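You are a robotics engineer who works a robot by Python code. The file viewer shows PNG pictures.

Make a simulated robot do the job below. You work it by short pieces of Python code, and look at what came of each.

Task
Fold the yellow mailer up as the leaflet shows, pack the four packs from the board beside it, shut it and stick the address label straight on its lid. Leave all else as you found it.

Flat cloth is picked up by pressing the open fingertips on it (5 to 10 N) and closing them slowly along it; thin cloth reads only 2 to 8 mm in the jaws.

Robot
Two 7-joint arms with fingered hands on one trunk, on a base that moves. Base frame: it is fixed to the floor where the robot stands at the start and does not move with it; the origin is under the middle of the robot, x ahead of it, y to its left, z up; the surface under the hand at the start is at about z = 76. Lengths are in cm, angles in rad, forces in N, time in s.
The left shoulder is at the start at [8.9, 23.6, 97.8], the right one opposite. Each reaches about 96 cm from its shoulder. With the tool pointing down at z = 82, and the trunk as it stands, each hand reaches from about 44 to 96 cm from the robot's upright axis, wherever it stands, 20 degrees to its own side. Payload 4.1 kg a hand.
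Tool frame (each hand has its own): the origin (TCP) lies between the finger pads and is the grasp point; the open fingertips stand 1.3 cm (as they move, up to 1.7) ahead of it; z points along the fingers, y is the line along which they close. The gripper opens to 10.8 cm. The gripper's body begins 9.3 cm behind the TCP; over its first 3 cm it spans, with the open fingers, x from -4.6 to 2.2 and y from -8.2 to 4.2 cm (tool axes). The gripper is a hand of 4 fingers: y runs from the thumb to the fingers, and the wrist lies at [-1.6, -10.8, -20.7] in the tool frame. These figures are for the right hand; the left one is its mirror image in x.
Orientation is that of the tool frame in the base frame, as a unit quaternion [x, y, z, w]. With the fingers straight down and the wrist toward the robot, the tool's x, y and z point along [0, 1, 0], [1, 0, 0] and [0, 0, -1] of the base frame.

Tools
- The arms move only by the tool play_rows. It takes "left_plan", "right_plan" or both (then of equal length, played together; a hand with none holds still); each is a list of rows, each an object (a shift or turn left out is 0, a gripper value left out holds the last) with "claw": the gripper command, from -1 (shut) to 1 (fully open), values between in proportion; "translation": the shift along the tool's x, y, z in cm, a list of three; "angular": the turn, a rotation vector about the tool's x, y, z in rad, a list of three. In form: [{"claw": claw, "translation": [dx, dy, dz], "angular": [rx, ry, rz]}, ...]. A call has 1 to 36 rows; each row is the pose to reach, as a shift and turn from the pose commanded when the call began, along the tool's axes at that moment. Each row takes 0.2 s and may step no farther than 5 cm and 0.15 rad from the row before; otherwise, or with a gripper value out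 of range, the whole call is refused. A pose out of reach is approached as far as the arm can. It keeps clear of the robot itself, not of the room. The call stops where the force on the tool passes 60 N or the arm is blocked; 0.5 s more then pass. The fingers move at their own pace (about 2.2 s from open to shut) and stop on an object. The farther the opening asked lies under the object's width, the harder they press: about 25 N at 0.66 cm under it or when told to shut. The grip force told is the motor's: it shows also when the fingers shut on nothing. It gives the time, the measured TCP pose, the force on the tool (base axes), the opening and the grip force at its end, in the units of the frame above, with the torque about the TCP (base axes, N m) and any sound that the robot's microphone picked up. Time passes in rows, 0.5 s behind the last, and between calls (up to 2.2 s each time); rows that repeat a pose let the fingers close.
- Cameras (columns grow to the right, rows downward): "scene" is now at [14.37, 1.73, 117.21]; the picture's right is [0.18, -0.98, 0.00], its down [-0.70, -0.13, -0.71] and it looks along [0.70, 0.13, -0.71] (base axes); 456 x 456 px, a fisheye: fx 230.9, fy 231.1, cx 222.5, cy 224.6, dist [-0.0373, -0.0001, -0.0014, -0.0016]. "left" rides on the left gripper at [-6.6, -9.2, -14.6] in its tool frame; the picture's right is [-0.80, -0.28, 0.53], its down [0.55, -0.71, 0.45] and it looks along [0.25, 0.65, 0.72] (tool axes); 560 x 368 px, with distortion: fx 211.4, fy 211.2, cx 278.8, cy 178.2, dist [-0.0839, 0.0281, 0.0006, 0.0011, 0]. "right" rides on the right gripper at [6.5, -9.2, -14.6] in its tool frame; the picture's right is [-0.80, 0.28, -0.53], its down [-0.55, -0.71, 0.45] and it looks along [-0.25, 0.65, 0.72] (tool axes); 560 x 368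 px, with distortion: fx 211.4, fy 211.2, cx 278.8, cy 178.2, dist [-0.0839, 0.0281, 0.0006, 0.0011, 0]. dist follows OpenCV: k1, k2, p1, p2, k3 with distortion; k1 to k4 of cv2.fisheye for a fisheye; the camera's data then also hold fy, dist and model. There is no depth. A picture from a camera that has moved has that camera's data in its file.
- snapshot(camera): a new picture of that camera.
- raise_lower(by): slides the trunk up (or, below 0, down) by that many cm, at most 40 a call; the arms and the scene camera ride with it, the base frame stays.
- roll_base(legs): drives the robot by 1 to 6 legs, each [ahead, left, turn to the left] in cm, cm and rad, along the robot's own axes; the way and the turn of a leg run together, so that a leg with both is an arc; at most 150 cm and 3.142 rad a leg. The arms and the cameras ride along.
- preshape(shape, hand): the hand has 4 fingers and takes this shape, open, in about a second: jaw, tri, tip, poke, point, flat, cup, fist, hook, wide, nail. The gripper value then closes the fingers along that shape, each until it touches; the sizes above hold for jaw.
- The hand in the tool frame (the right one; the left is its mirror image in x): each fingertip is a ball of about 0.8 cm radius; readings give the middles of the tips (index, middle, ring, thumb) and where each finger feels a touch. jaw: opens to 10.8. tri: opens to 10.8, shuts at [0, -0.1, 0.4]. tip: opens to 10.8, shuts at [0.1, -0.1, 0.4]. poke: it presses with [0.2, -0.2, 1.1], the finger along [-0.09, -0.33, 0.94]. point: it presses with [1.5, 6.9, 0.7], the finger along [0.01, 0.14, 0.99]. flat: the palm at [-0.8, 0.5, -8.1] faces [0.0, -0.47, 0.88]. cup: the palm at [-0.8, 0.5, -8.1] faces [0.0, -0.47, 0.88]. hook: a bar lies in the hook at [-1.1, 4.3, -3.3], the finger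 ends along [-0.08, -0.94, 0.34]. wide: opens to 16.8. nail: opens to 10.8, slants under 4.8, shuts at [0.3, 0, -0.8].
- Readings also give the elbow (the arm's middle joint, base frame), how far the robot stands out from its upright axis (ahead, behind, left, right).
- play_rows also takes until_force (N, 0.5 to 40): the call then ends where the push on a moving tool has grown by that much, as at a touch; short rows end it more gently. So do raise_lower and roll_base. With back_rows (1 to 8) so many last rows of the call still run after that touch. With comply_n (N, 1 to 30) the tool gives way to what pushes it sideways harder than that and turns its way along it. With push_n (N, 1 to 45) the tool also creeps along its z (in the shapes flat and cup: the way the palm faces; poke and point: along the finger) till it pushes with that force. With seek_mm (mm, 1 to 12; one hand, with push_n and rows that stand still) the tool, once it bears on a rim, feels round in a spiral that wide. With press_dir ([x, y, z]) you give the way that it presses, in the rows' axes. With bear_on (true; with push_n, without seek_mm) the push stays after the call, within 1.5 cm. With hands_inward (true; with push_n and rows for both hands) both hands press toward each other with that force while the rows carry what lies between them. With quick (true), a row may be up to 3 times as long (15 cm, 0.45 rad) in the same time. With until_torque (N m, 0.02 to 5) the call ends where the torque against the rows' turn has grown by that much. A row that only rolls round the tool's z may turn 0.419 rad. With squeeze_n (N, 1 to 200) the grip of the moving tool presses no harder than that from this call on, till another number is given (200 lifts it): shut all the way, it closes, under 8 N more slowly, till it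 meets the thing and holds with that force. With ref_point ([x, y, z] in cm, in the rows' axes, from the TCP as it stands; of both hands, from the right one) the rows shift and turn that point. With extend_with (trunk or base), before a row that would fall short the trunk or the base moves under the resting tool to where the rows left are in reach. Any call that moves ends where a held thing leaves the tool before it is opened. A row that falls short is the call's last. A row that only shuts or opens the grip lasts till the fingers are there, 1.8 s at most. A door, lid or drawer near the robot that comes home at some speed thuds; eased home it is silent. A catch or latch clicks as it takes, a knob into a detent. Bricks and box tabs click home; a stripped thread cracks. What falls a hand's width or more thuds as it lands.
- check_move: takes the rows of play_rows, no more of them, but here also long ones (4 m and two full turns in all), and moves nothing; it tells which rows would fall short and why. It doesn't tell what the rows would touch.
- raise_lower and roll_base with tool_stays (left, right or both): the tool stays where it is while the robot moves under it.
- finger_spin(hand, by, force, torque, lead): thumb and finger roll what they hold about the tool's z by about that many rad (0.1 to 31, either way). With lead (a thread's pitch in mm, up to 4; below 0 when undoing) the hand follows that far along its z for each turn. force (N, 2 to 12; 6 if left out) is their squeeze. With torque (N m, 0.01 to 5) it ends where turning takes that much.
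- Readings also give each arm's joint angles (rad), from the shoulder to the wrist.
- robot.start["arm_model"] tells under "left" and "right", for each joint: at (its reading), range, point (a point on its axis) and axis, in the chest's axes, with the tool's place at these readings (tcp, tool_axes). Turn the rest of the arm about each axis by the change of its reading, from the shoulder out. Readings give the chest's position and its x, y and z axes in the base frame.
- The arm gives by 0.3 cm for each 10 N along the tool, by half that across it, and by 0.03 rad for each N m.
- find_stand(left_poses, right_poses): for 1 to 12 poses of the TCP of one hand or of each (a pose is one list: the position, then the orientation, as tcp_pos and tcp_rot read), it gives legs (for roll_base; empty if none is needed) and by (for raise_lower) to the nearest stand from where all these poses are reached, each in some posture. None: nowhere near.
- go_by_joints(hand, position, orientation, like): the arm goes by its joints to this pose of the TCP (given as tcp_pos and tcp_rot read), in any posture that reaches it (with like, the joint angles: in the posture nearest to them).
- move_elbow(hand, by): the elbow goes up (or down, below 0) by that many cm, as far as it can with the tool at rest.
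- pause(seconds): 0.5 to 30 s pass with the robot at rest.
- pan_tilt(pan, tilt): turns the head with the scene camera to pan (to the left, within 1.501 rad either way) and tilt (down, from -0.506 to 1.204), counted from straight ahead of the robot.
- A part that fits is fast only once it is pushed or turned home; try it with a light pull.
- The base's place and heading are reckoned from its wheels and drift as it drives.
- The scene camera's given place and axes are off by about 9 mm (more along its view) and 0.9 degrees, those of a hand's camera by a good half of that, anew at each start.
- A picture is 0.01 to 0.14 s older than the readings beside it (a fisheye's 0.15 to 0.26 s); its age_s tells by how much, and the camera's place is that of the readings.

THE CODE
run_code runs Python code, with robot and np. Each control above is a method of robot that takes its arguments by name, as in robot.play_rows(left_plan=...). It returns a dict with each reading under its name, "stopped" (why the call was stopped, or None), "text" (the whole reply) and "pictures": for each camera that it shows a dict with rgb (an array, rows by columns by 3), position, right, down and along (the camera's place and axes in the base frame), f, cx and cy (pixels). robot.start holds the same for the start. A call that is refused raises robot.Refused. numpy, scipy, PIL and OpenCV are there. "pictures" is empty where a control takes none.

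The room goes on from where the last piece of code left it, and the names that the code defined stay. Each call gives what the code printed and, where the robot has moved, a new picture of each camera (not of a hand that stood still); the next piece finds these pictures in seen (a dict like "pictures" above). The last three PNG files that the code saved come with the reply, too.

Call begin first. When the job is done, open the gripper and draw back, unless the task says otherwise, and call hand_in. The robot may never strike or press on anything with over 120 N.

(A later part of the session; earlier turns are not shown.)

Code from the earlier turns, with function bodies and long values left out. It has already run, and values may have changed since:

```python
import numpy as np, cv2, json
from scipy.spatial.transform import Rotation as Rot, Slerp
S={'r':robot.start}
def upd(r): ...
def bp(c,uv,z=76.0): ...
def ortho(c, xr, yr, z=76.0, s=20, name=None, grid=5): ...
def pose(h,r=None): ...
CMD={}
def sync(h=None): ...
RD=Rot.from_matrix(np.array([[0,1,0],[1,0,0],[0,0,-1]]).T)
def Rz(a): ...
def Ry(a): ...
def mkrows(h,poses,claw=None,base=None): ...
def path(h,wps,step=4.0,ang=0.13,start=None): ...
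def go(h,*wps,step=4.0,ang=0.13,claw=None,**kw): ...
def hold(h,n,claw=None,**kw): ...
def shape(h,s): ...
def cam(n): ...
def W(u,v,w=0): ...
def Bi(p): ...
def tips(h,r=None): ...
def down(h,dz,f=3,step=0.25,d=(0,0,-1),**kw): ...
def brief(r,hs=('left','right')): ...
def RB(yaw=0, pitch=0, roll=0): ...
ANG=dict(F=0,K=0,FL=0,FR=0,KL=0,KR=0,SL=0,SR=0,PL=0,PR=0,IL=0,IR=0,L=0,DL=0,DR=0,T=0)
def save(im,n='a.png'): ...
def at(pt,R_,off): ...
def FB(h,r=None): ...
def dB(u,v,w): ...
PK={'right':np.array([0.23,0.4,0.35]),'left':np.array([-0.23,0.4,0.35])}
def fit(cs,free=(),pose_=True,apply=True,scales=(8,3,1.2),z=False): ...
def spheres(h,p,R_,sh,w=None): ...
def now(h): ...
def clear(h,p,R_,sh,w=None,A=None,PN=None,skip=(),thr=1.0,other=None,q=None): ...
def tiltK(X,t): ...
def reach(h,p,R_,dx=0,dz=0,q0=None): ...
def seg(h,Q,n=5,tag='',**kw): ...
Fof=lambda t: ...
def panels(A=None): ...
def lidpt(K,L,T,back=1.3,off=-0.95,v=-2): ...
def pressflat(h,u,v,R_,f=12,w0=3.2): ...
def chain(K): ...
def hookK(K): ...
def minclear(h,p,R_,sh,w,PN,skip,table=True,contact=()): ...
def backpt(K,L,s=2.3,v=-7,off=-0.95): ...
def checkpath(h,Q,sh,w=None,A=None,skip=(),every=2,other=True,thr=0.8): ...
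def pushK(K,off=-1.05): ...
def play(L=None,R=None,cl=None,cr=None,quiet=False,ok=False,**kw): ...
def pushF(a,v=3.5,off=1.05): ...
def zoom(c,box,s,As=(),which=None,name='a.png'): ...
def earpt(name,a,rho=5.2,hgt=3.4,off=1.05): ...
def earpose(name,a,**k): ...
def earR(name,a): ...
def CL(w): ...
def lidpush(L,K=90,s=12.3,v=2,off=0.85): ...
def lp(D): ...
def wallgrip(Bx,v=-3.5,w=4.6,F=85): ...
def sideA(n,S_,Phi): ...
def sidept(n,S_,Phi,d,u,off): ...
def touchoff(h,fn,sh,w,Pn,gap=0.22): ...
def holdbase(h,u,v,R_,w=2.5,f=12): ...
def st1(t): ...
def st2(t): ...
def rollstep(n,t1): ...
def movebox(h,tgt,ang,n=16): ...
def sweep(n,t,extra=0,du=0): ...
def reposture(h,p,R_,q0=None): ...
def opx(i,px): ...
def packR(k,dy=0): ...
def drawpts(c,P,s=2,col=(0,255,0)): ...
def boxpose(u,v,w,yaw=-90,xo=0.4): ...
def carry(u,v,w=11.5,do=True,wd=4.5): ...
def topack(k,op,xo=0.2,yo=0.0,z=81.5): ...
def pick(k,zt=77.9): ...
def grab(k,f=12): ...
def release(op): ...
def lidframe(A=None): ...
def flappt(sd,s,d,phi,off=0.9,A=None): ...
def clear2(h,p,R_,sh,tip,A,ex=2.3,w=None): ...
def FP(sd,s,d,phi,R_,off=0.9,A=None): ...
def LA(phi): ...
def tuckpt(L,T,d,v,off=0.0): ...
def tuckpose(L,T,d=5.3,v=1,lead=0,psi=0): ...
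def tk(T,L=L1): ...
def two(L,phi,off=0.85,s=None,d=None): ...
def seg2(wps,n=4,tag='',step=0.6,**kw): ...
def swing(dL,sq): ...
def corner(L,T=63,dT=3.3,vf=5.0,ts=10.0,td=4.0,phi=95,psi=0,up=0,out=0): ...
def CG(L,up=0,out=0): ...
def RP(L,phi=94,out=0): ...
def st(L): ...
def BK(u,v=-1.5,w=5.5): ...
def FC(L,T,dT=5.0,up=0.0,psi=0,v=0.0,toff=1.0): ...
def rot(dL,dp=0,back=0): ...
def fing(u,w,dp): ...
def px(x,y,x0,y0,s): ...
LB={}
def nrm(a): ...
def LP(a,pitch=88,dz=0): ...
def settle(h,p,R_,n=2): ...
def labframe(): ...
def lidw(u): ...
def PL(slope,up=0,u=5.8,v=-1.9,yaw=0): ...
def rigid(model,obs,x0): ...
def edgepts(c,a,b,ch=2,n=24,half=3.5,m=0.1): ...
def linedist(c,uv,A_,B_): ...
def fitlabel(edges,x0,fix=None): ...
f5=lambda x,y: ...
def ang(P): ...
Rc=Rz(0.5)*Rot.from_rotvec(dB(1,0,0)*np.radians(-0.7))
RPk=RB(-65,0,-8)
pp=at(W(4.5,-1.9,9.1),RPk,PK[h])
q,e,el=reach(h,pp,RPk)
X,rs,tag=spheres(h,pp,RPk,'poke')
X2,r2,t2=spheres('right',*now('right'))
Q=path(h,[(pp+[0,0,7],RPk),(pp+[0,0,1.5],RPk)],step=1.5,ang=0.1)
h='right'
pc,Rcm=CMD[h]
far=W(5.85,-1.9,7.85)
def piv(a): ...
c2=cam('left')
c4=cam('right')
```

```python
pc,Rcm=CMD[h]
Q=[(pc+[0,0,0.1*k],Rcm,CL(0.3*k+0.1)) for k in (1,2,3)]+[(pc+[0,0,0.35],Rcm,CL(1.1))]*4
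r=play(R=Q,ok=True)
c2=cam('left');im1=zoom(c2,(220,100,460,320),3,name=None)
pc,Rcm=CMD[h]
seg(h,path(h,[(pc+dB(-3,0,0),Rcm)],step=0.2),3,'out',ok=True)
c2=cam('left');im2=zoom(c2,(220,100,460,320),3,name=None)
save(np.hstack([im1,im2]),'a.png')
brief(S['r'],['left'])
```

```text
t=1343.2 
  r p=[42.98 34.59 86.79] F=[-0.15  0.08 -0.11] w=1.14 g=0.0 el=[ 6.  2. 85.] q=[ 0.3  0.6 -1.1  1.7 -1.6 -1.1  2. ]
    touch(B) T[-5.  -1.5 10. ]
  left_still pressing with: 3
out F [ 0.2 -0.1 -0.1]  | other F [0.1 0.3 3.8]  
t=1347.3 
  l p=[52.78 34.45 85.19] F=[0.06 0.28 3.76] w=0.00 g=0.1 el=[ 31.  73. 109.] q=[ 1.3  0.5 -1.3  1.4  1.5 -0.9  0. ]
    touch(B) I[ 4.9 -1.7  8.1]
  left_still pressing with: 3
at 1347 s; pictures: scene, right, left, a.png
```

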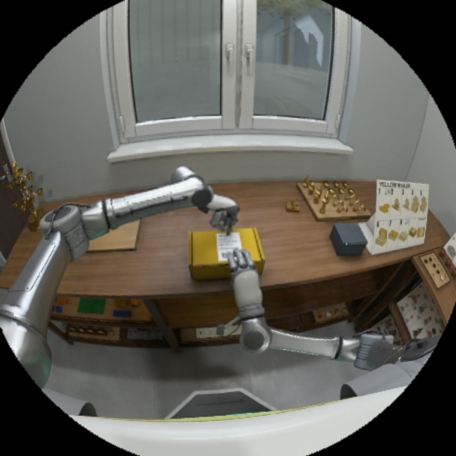

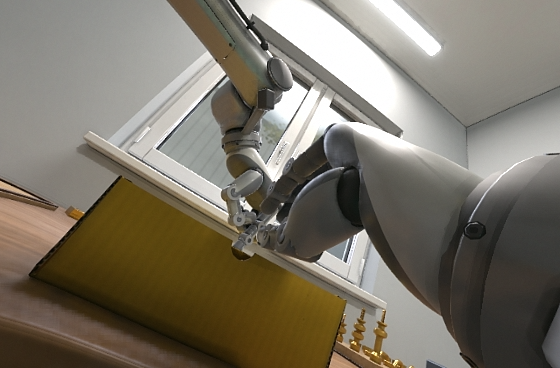

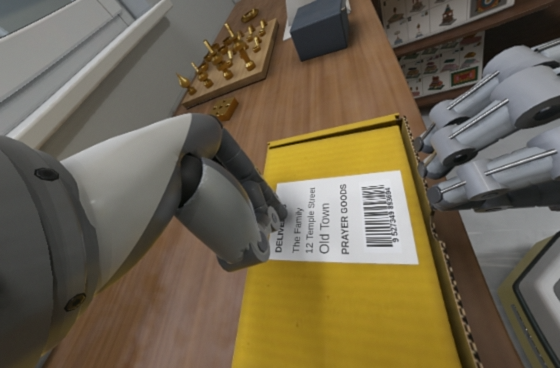

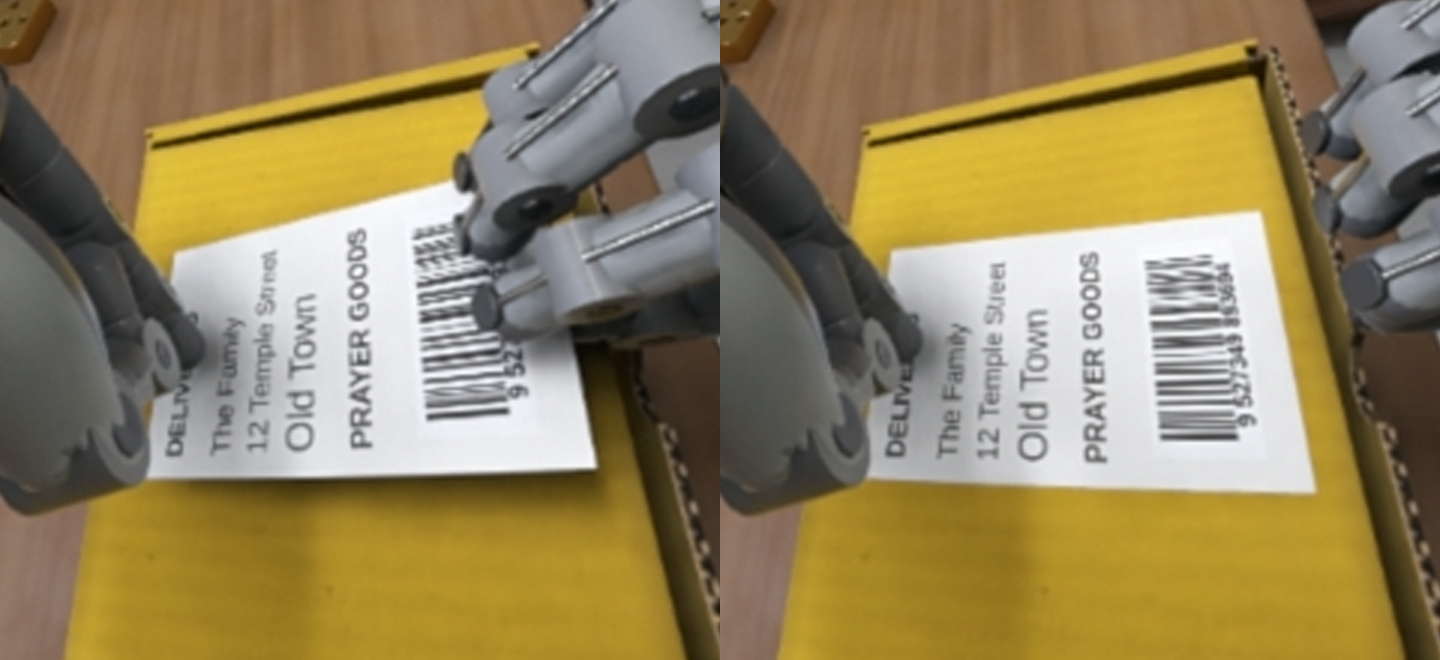

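```python
im=ortho(c2,(39,57),(23,49),z=83.75,s=40,grid=2);save(im,'a.png')
g3=lambda x,y:px(x-720,y,220,100,3)
def zl(c,uv):
    X=bp(c,uv,83.75)
    for i in range(2):
        z=76.1+7.85-(7.2-Bi(X)[:,0])*0.033;X=np.array([bp(c,u_,z_)[0] for u_,z_ in zip(uv,z)])
    return X
for nm,a,b,ch in (('label left',(880,480),(1316,492),2),('label right',(892,250),(1259,211),2),('label front',(1259,211),(1316,492),2),('lid front',(1256,80),(1400,650),1),('lid back',(865,150),(790,640),1)):
    X=zl(c2,edgepts(c2,g3(*a),g3(*b),ch=ch,half=2.5));print(nm,round(ang(X),2),Bi(X).mean(0).round(2))
```

```text
label left -1.53 [-1.23  2.22  7.57]
label right -1.51 [-0.99 -5.53  7.58]
label front -1.47 [-6.29 -1.22  7.4 ]
lid front -0.41 [-7.16 -1.12  7.38]
lid back -0.84 [ 6.98 -0.8   7.84]
at 1347 s; pictures: a.png
```

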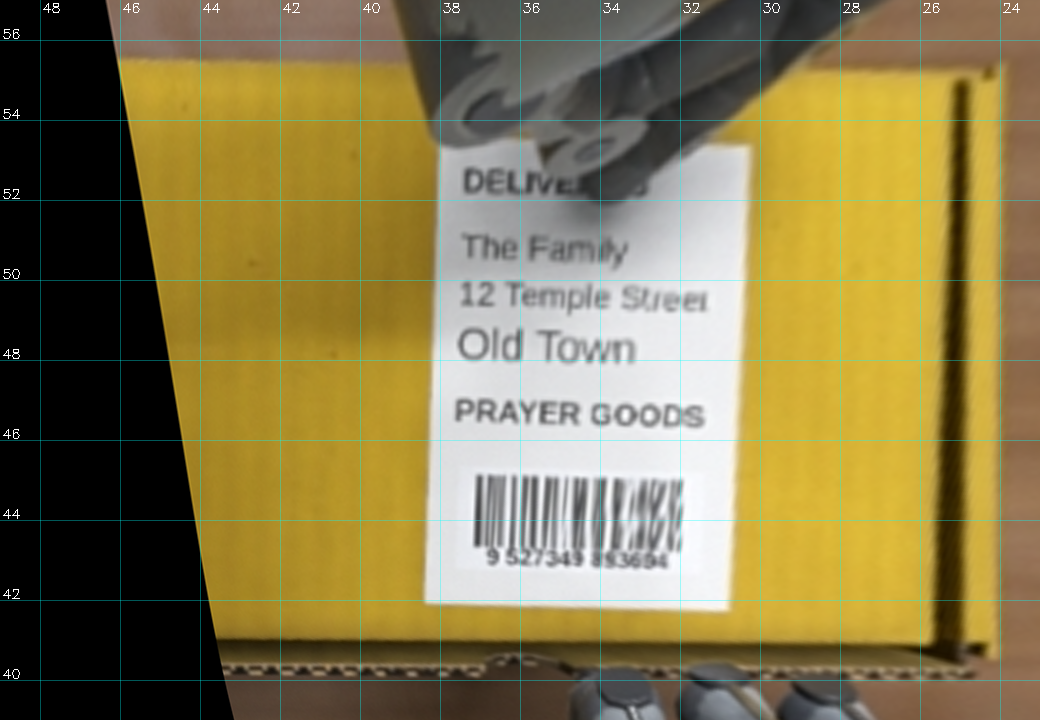

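```python
pc,Rcm=CMD['right']
Q=path('right',[(pc+[-3,-4,4],Rcm),(np.array([44,10,97.]),Rz(20)*Ry(-35)*RD),(np.array([50,8,99.]),Rz(45)*RD)],step=2.5,ang=0.1)
print(robot.check_move(right_plan=mkrows('right',Q,None))['text'][:100])
if checkpath('right',Q,'jaw',1.1,thr=0.5)==0: play(R=Q,cr=CL(3))
h='left';PD=[float(x) for x in RPk.inv().apply([0,0,-1])]
r=hold(h,10,push_n=10,press_dir=PD,quiet=True);print(FB(h),Bi(tips(h)[0]))
def dab(u,v,f=10,n=9):
    sync(h);p,_=CMD[h]
    go(h,(p+[0,0,1.5],RPk),step=0.5,quiet=True);sync(h)
    w=lidw(u)+0.95
    go(h,(at(W(u,v,w+1.2),RPk,PK[h]),RPk),step=1.5,quiet=True)
    go(h,(at(W(u,v,w-0.6),RPk,PK[h]),RPk),step=0.2,until_force=4,quiet=True)
    r=hold(h,n,push_n=f,press_dir=PD,quiet=True)
    print((u,v),FB(h).round(1),Bi(tips(h)[0]).round(1),r.get('heard',''))
dab(-0.5,-1.6,12,12)
c2=cam('left');save(zoom(c2,(180,60,460,320),3,name=None),'a.png')
```

```text
every row is in reach
right fingertips at the last pose, as now bent (base frame): [[50.4, 9.5, 98.3
checked 21 rows; q [ 1.7  1.4 -1.8  1.8  2.  -0.6 -0.2] elbow [ 13. -12. 130.]
t=1352.2 
  r p=[50.12  7.89 98.75] F=[0.5 0.1 0.2] w=2.74 g=0.0 el=[ 13. -11. 133.] q=[ 1.9  1.4 -2.   1.8  2.1 -0.5 -0.3]
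  left_still pressing with: 3
[-0.61  0.3   9.24] [ 4.63 -1.76  8.76]
(-0.5, -1.6) [ 0.5  0.9 11.1] [-0.8 -1.1  8.5]
at 1361 s; pictures: scene, right, left, a.png
```

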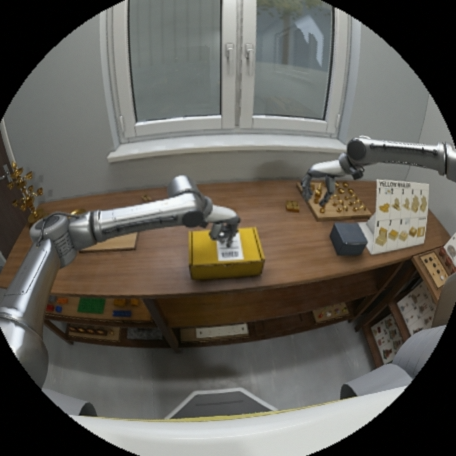

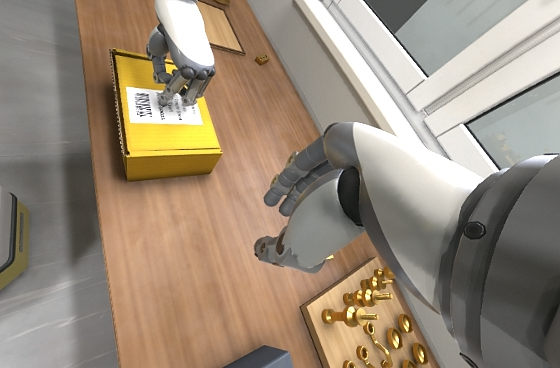

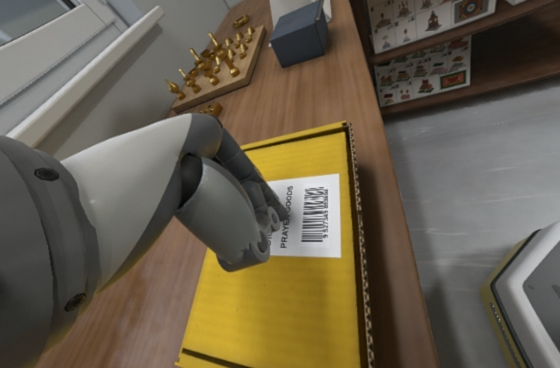

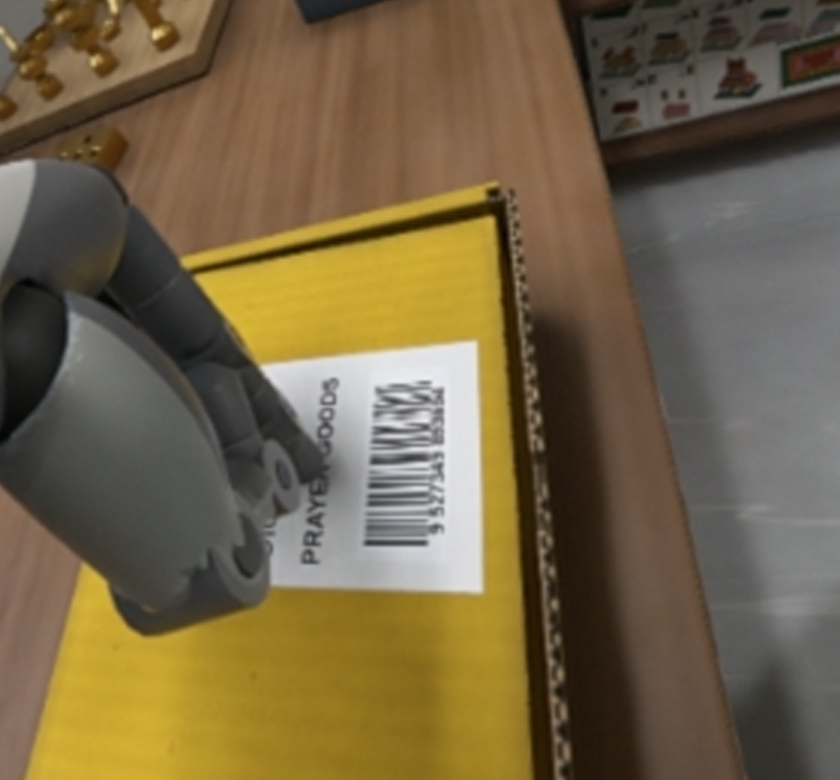

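```python
for u,v in ((-4.8,-1.6),(-4.8,0.9),(-0.5,0.9),(4.0,0.9),(4.0,-4.3),(-0.5,-4.3),(-4.8,-4.3),(-2.7,-1.7),(1.9,-1.7)):
    dab(u,v,10,8)
sync(h);p,_=CMD[h]
go(h,(p+[0,0,1.5],RPk),step=0.5,quiet=True);sync(h)
go(h,(at(W(6,4,14),RPk,PK[h]),RPk),step=1.5,quiet=True);hold(h,3,quiet=True)
c2=cam('left');save(ortho(c2,(39,57),(23,49),z=83.75,s=40,grid=2),'a.png')
```

```text
(-4.8, -1.6) [ 0.8 -1.6  8.6] [-4.9 -1.4  8.3] 
(-4.8, 0.9) [ 1.5 -0.4  8.4] [-5.   1.   8.4] 
(-0.5, 0.9) [ 0.7 -1.8  8.9] [-0.6  1.2  8.5] 
(4.0, 0.9) [ 1.2 -0.4  9. ] [3.9 1.4 8.6] 
(4.0, -4.3) [1.  0.2 8.8] [ 3.9 -3.8  8.7] 
(-0.5, -4.3) [ 0.7 -1.1  8.7] [-0.7 -4.2  8.5] 
(-4.8, -4.3) [ 1.4 -1.2  9.3] [-4.8 -3.9  8.4] 
(-2.7, -1.7) [ 1.6 -0.3  9.3] [-3.2 -1.5  8.5] 
(1.9, -1.7) [ 0.2 -0.3  9.1] [ 1.7 -1.2  8.6]
at 1423 s; pictures: scene, left, a.png
```

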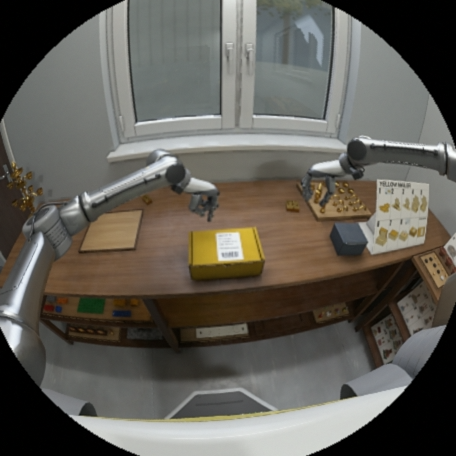

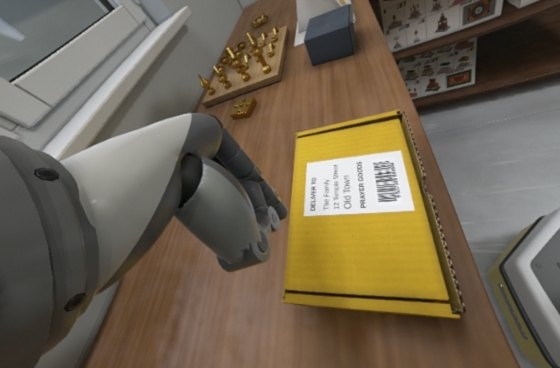

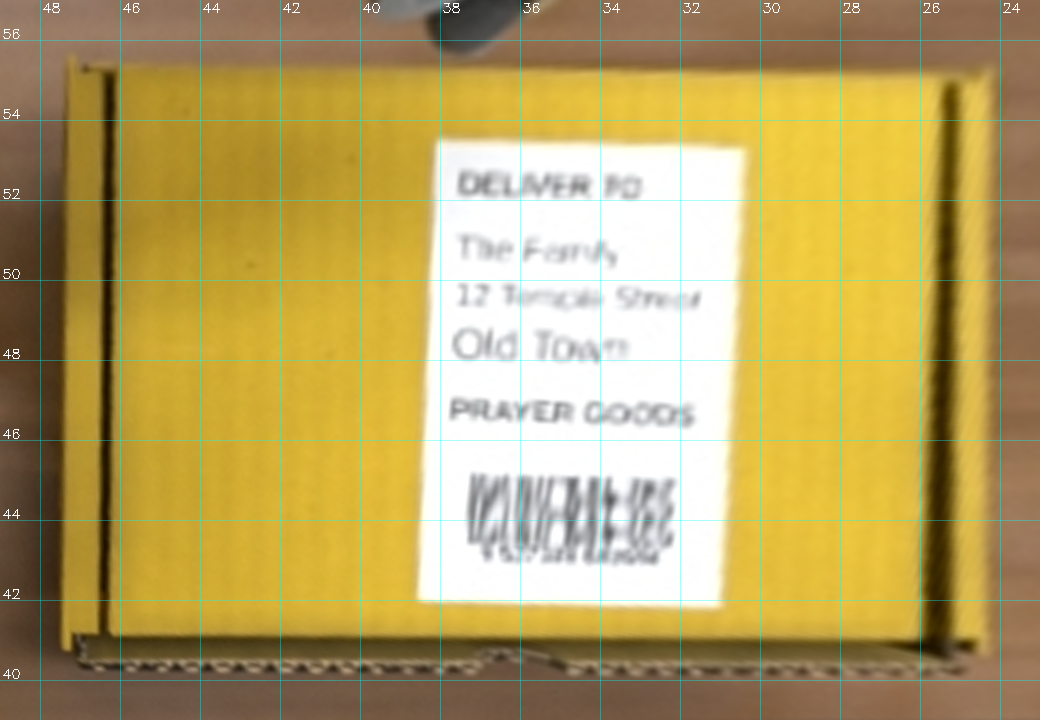

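```python
r=upd(robot.roll_base(legs=[[6,-5.5,0]],tool_stays='both'));sync();print(r['robot x, y, heading'],r['stopped'])
shape('right','point');sync()
reposture('right',np.array([54,6,99.]),Rz(55)*RD)
cs=[cam('left'),cam('right')]
fit(cs,free=(),scales=(4,2,1.2))
go('left',(at(W(-3,3,14),RPk,PK['left']),RPk),step=1.5,quiet=True)
h='right'
Q=path(h,[BK(11,-16,15),BK(10.5,-1.5,9),BK(9.3)],step=2,ang=0.1)
if checkpath(h,Q,'point',thr=0.6)==0:
    play(R=Q,quiet=True)
    seg(h,path(h,[BK(8.2)],step=0.3),4,'block')
    print(Bi(tips(h)[0]))
```

```text
[-9.0, 37.03, -0.008] None
like [ 1.   1.3 -0.8  1.9  1.7 -1.1 -0.2] 0.0 [ 19. -20. 116.]
t=1429.8 
  r p=[54.04  5.85 99.07] F=[-0.3 -0.3  0. ] w=0.00 g=0.2 el=[ 19. -20. 116.] q=[ 1.   1.3 -0.8  1.9  1.7 -1.1 -0.2]
fit [48.41 36.17 76.1 ] -0.11 {} inl 0.79
checked 17 rows; q [ 1.1  0.5 -0.9  1.   1.9 -1.4 -0.9] elbow [ 35.   3. 104.]
block F [-0.2 -0.   0. ]  | other F [ 0.1  0.  -0.1]  
[ 8.38 -1.36  5.49]
at 1438 s; pictures: scene, right, left
```

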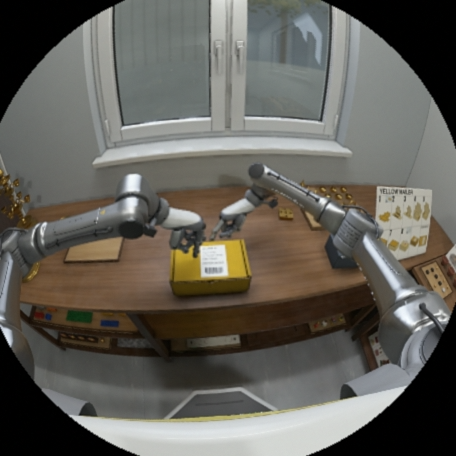

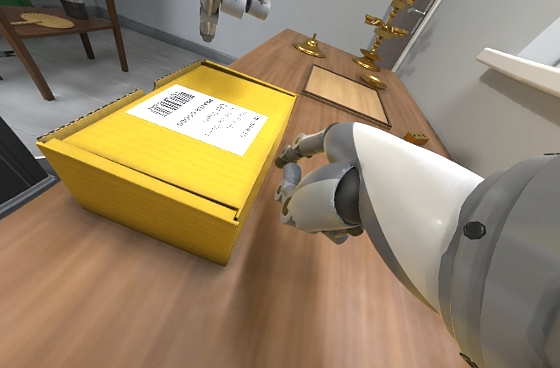

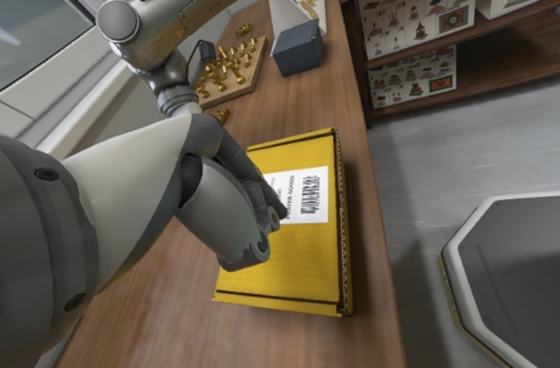

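```python
h='left'
def gap(p,R_,sh='poke'):
    X,rs,tag=spheres(h,p,R_,sh);X2,r2,t2=spheres('right',*now('right'))
    return round((np.linalg.norm(X[:,None]-X2[None],axis=2)-rs[:,None]-r2[None]).min(),1)
print([gap(at(W(u,-1.4,8.5),RPk,PK[h]),RPk) for u in (-4.5,-2,0,2)])
cR0=cam('right')
go(h,(at(W(-4.6,-1.4,9.6),RPk,PK[h]),RPk),step=1.2,quiet=True)
go(h,(at(W(-4.6,-1.4,7.9),RPk,PK[h]),RPk),step=0.2,until_force=3.5,quiet=True)
r=hold(h,8,push_n=6,press_dir=PD,quiet=True);print(FB(h),Bi(tips(h)[0]))
for i in range(2):
    p,_=CMD[h]
    r=play(L=path(h,[(p+dB(0.6,0,0),RPk)],step=0.12),push_n=6,press_dir=PD,quiet=True)
    print(FB(h).round(1),Bi(tips(h)[0]).round(2),'| right',FB('right').round(1))
cR1=cam('right')
save(np.hstack([zoom(cR0,(30,50,310,270),2,name=None),zoom(cR1,(30,50,310,270),2,name=None)]),'a.png')
save(np.hstack([ortho(cR0,(39,57),(23,44),z=83.75,s=30,grid=2),ortho(cR1,(39,57),(23,44),z=83.75,s=30,grid=2)]),'b.png')
```

```text
[np.float64(8.3), np.float64(5.9), np.float64(4.0), np.float64(2.2)]
[-0.84 -0.88  5.58] [-4.7  -0.91  8.35]
[-3.3  0.8  8.7] [-4.19 -1.17  8.5 ] | right [-0.2  0.2  0.1]
[-3.1  1.1  6.4] [-3.44 -1.05  8.4 ] | right [-0.3 -0.1 -0.4]
at 1446 s; pictures: scene, left, a.png, b.png
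```

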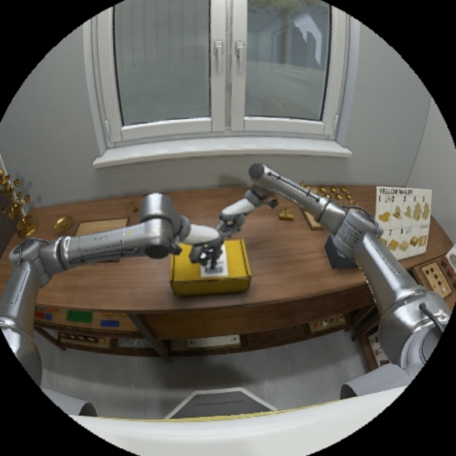

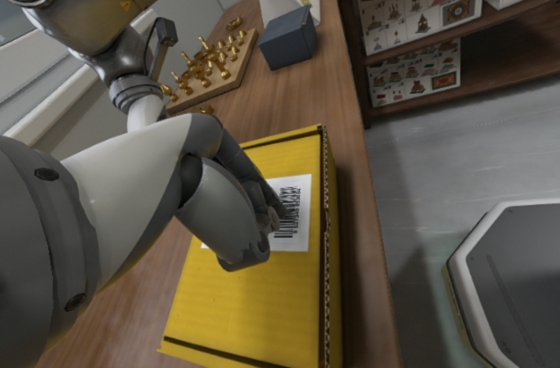

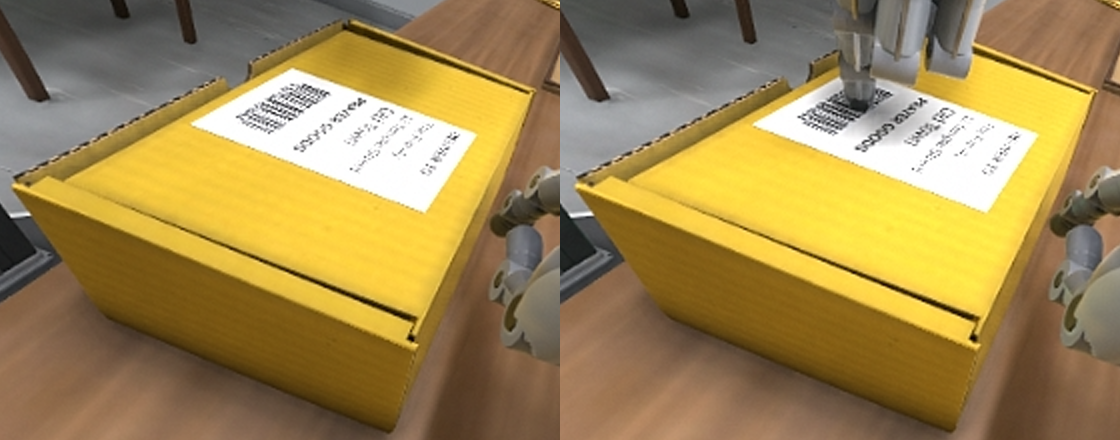

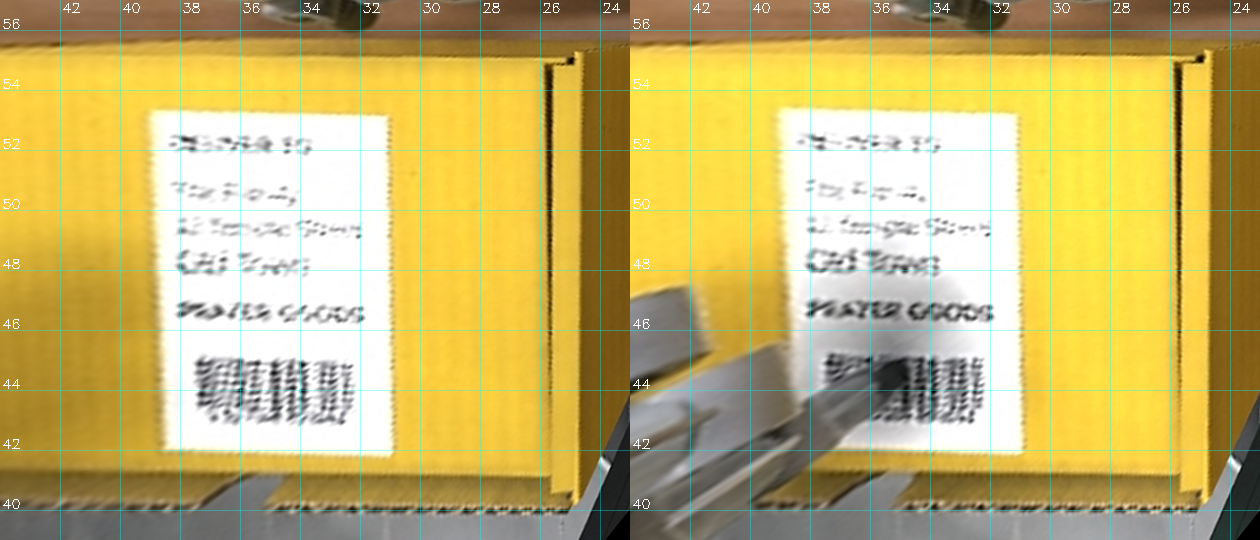

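```python
p,_=CMD[h]
r=play(L=path(h,[(p+dB(3.0,0,0),RPk)],step=0.25),push_n=6,press_dir=PD,quiet=True)
print(FB(h).round(1),Bi(tips(h)[0]).round(2),'| right',FB('right').round(1))
sync(h);p,_=CMD[h]
go(h,(p+[0,0,2],RPk),step=0.5,quiet=True);sync(h)
RF2=RB(-60,0,0)
def FW(u,w=6.6,v=-2.6): return (at(W(u,v,w),RF2,PK[h]),RF2)
Q=path(h,[FW(-10,11.5),FW(-10)],step=1.2,ang=0.1)
print(clear(h,*FW(-8.1),'poke',thr=1.0))
if checkpath(h,Q,'poke',thr=0.4)==0:
    play(L=Q,quiet=True)
    for u in (-9,-8.6,-8.3,-8.0,-7.8,-7.6):
        r=seg(h,path(h,[FW(u)],step=0.15),3,'u %.1f'%u)
        if FB(h)[0]<-3.5: break
    cR1=cam('right')
    seg(h,path(h,[FW(-10)],step=0.2),5,'back')
    cR2=cam('right')
    save(np.hstack([zoom(c,(30,70,170,210),4,name=None) for c in (cR0,cR1,cR2)])[:,:1600],'a.png')
    save(np.hstack([zoom(c,(30,70,170,210),3,name=None) for c in (cR0,cR1,cR2)]),'b.png')
```

```text
[-0.4  0.5  4. ] [-0.54 -0.98  8.47] | right [-0.1 -0.3  0.3]
{'F': '-0.8 fing', 'L': '-0.0 fing', 'T': '-0.0 fing'}
checked 14 rows; q [ 1.   0.7 -1.3  2.3  0.7 -1.1  0.7] elbow [ 30.  78. 100.]
u -9.0 F [-0.1 -0.1 -0.1]  | other F [0.2 0.2 0.1]  
u -8.6 F [-0.   0.2 -0.1]  | other F [0.1 0.1 0. ]  
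u -8.3 F [-0.3 -0.4  0.6]  | other F [ 0.1 -0.1 -0.1]  
u -8.0 F [-0.8  0.1  0.8]  | other F [ 0.3 -0.2  0. ]  
u -7.8 F [-1.5  0.1  0.8] I[-7.3 -2.6  7.8] | other F [ 0.7  0.2 -0.1]  
u -7.6 F [-2.   0.3 -0.2] I[-6.9 -2.6  7.7] | other F [ 2.5 -0.2  0.1]  
back F [-0.  0. -0.]  | other F [0.2 0.1 0. ]
at 1466 s; pictures: scene, right, left, a.png, b.png
```

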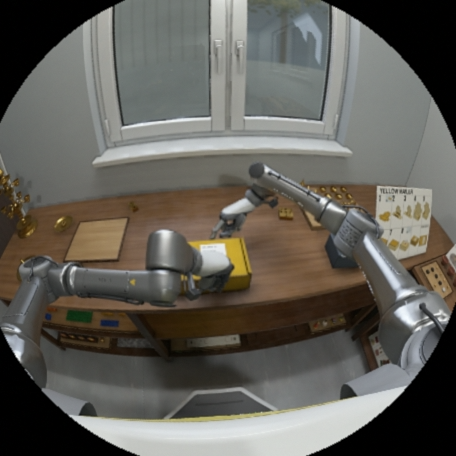

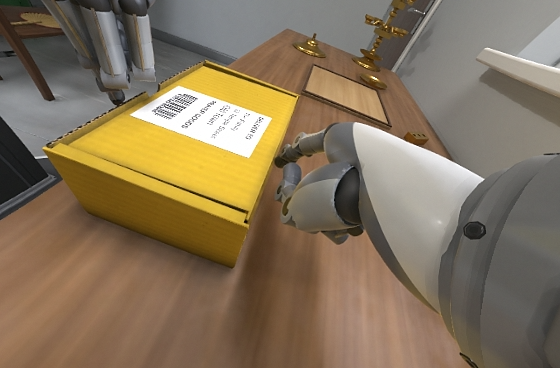

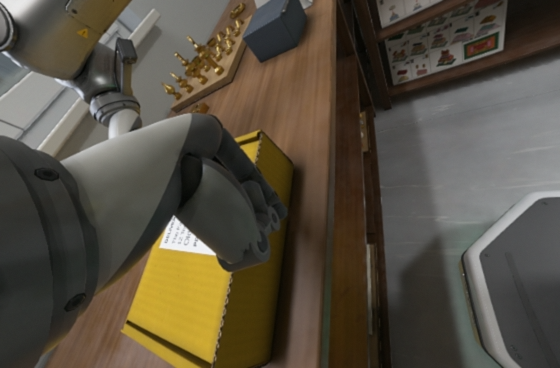

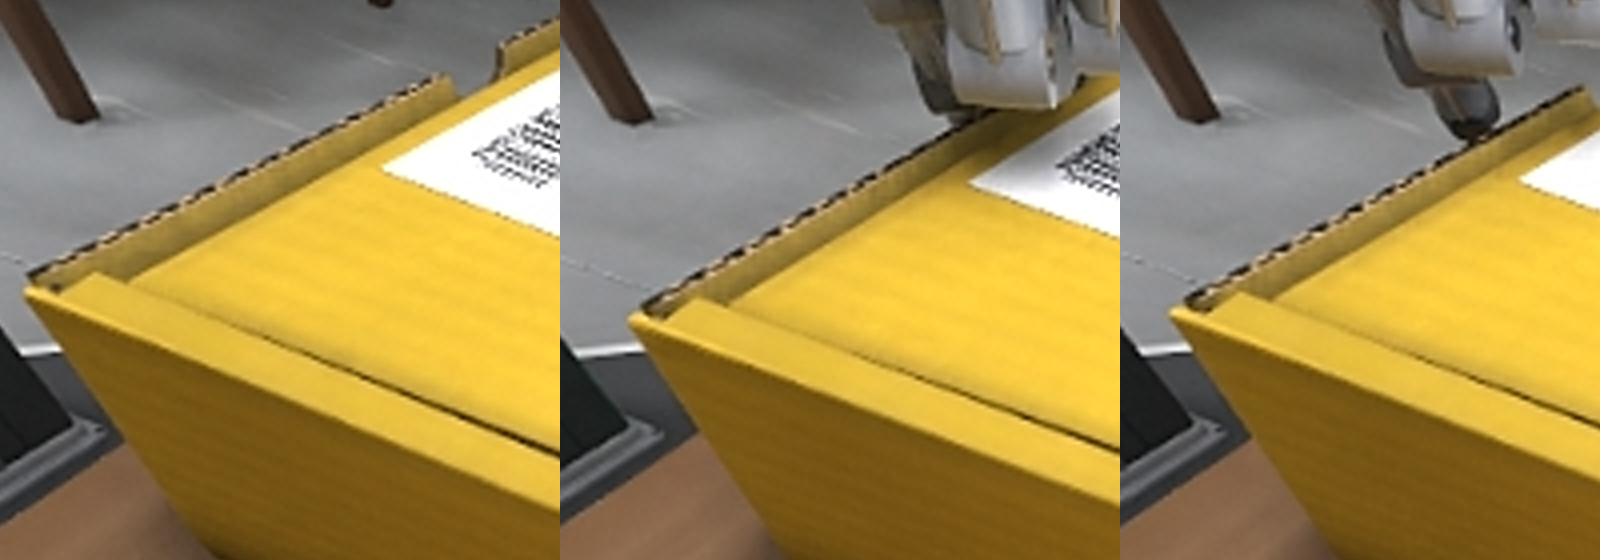

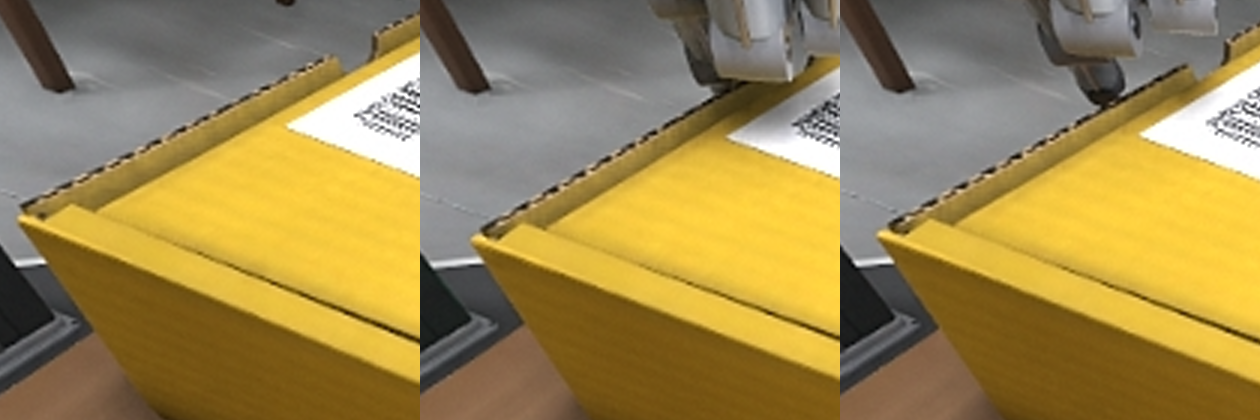

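```python
sync()
Q=path('left',[FW(-10,13),(W(-2,14,20),RB(-55,0,-5)),(W(2,22,22),RB(-50,0,-8))],step=2,ang=0.1)
if checkpath('left',Q,'poke',thr=0.4)==0: play(L=Q)
Q=path('right',[BK(10.5,-2,7),BK(11,-6,14),BK(8,-16,19),(np.array([52,12,98.]),Rz(50)*RD)],step=2,ang=0.1)
if checkpath('right',Q,'point',thr=0.3)==0: play(R=Q)
shape('left','jaw');shape('right','jaw');sync()
upd(robot.pause(seconds=15))
cs=[cam('left'),cam('right'),cam('scene')]
ANG['F']=88
fit(cs[:2],free=(),scales=(4,2,1.2))
save(np.hstack([zoom(cs[0],(270,70,470,270),4,name=None),zoom(cs[1],(70,20,270,220),4,name=None)])[:, :1500],'a.png')
save(np.hstack([ortho(cs[0],(39,58),(23,49),z=83.8,s=28,grid=0),ortho(cs[1],(39,58),(23,49),z=83.8,s=28,grid=0)]),'b.png')
```

```text
checked 19 rows; q [ 1.1  1.3 -0.9  2.1  1.6 -1.   0.2] elbow [ 21.  92. 116.]
t=1471.3 
  l p=[50.62 58.23 98.41] F=[ 0.3  0.5 -0.2] w=0.00 g=0.1 el=[ 21.  93. 116.] q=[ 1.   1.3 -0.9  2.1  1.6 -1.   0.2]
checked 21 rows; q [ 1.   1.3 -0.9  2.1  1.5 -1.   0.1] elbow [ 20. -19. 116.]
t=1476.1 
  r p=[51.92 11.99 98.01] F=[-1.1 -0.3  0.1] w=10.36 g=0.0 el=[ 20. -19. 116.] q=[ 1.   1.3 -0.9  2.1  1.5 -1.   0.1]
fit [48.64 35.76 76.1 ] 0.79 {} inl 0.84
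at 1493 s; pictures: scene, right, left, a.png, b.png
```

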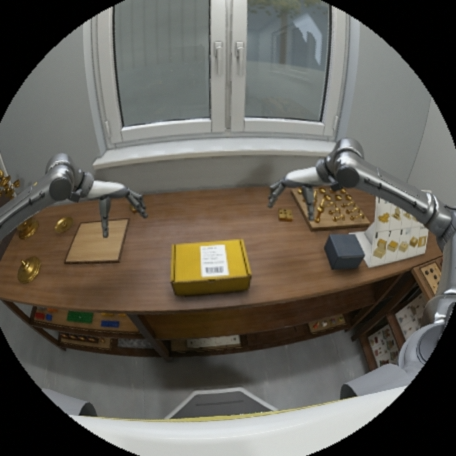

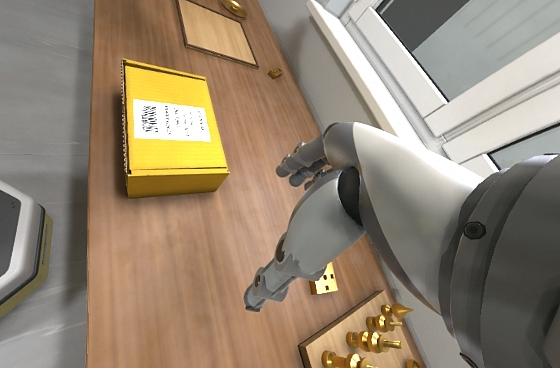

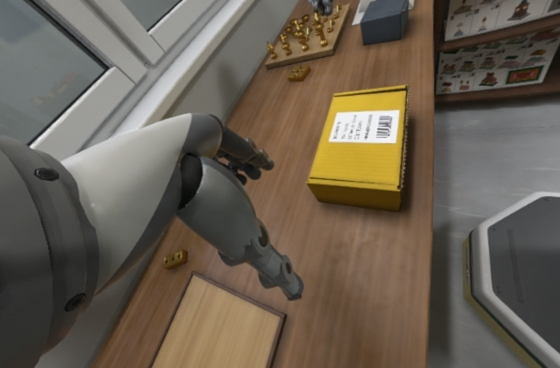

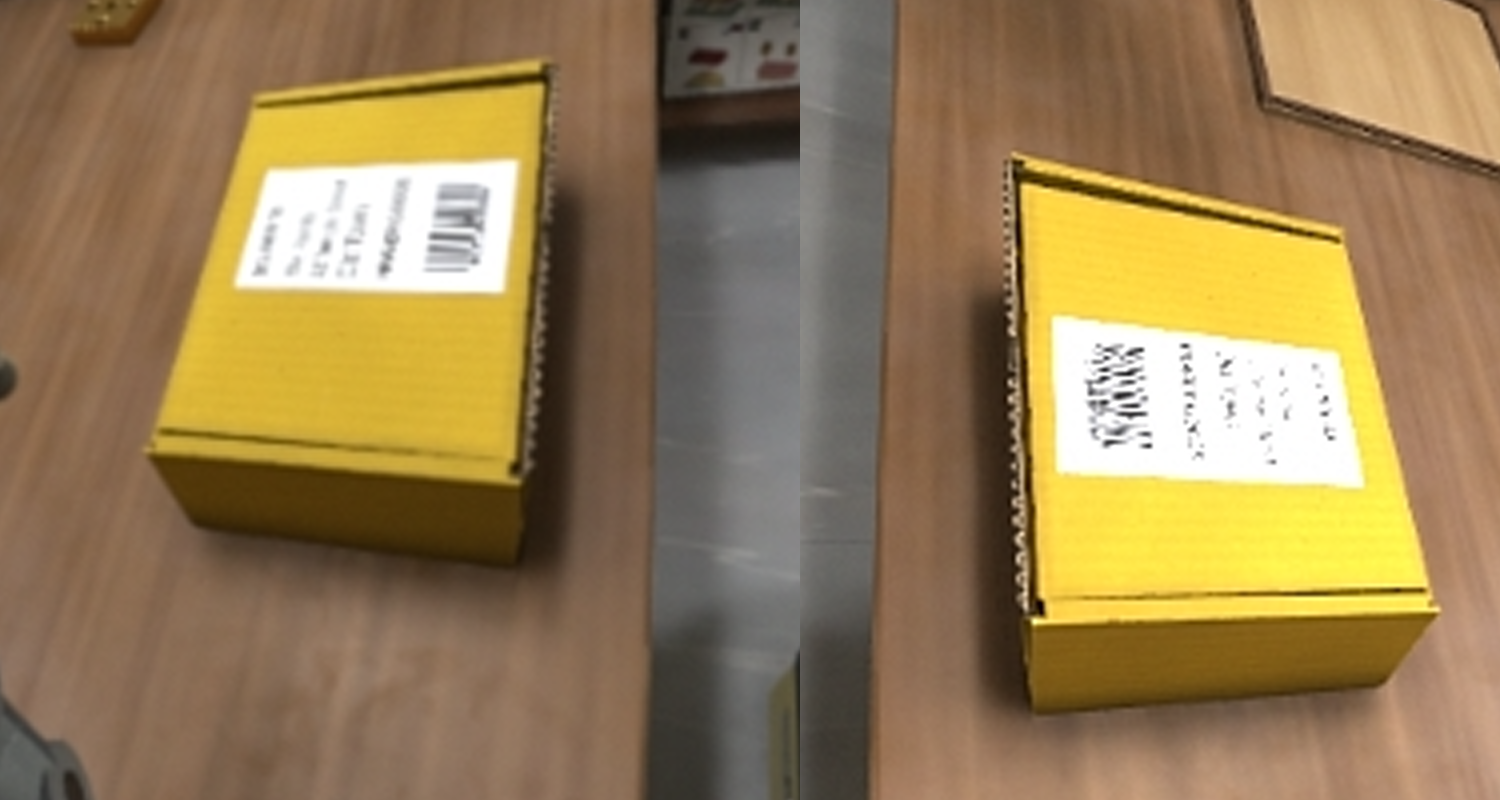

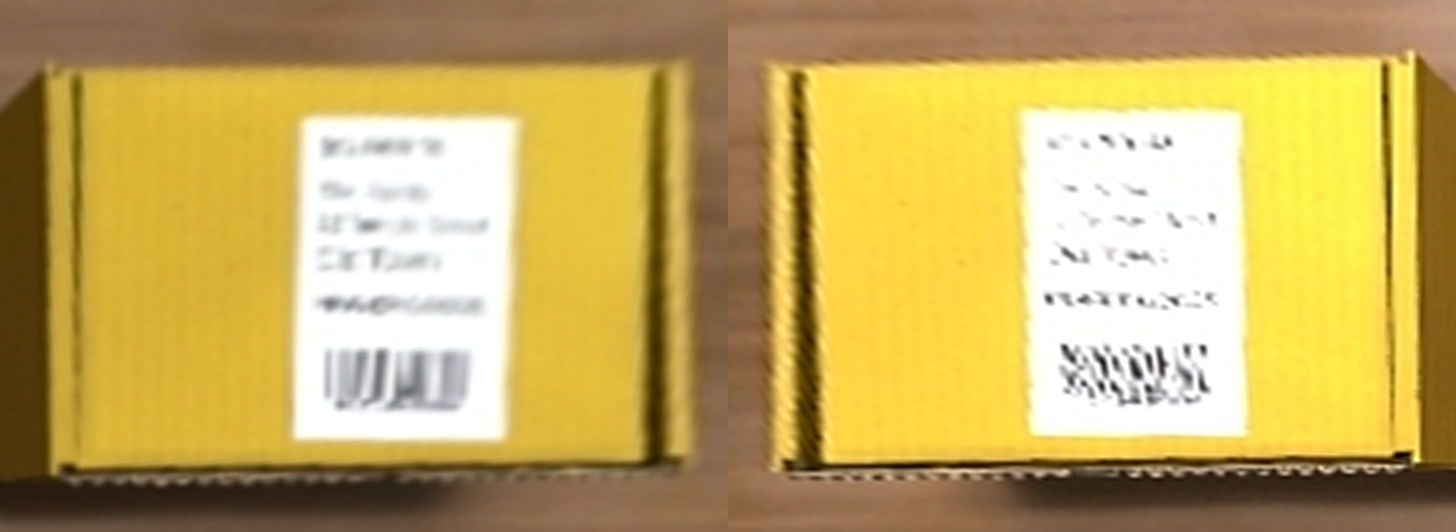

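```python
r=upd(robot.roll_base(legs=[[-10,0,0]]));sync();brief(r)
r=upd(robot.pan_tilt(pan=0.0,tilt=0.65))
c=cam('scene')
P=[(55.5,68.3,76.9),(79.3,68.3,76.9),(79.3,94.6,76.9),(55.5,94.6,76.9),LB['pfl'],LB['ptl'],LB['barR'],(78,108,76.5),(50,108,78)]
save(drawpts(c,P,s=3,col=(255,0,0))[480:960],'a.png')
```

```text
t=1494.7 
  l p=[40.89 57.95 98.26] F=[ 0.5  0.2 -0.4] w=10.70 g=0.0 el=[ 12.  92. 116.] q=[ 1.   1.3 -0.9  2.1  1.6 -1.   0.2]
  r p=[42.06 11.86 97.95] F=[ 1.  -0.6 -0.6] w=10.39 g=0.0 el=[ 10. -20. 116.] q=[ 1.   1.3 -0.9  2.1  1.5 -1.   0.1]
at 1496 s; pictures: scene, right, left, a.png
```

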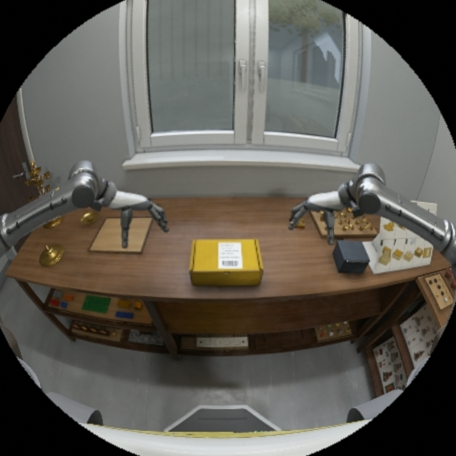

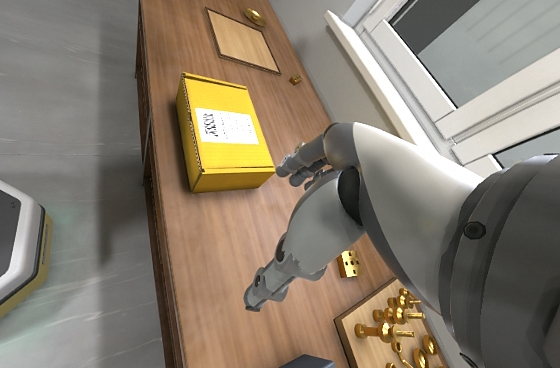

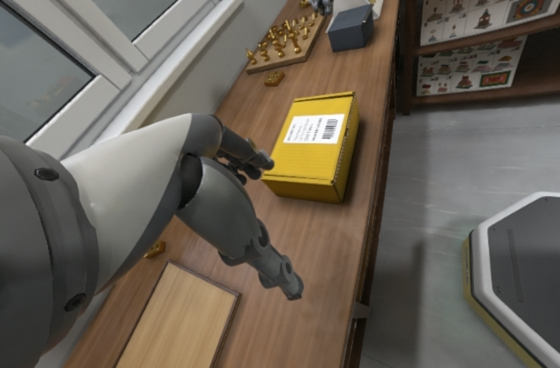

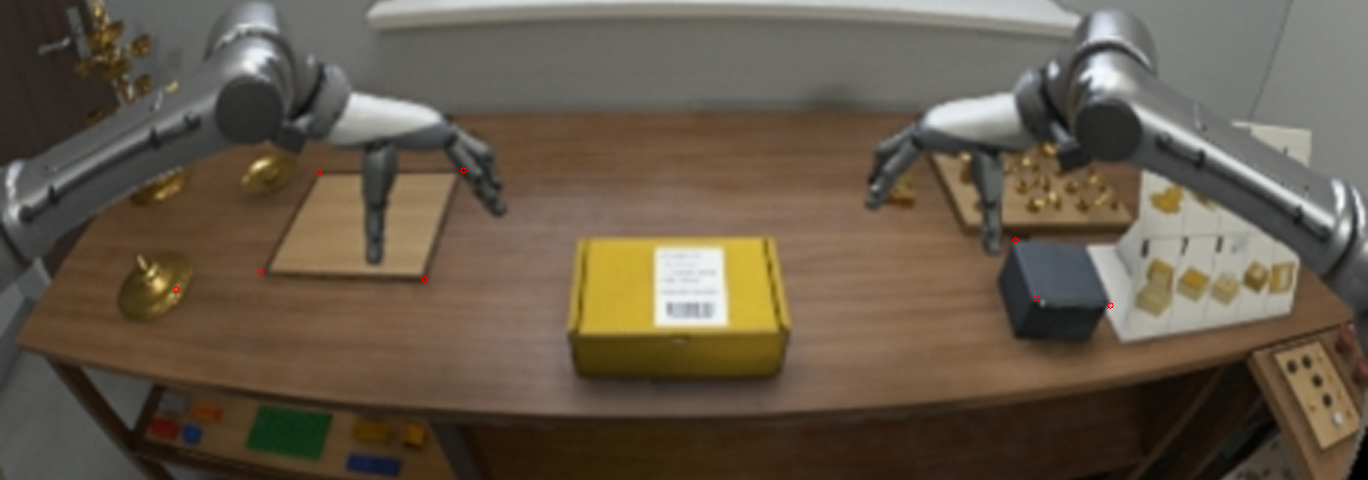

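Request:
hand_in()

```text
Handed in.
```

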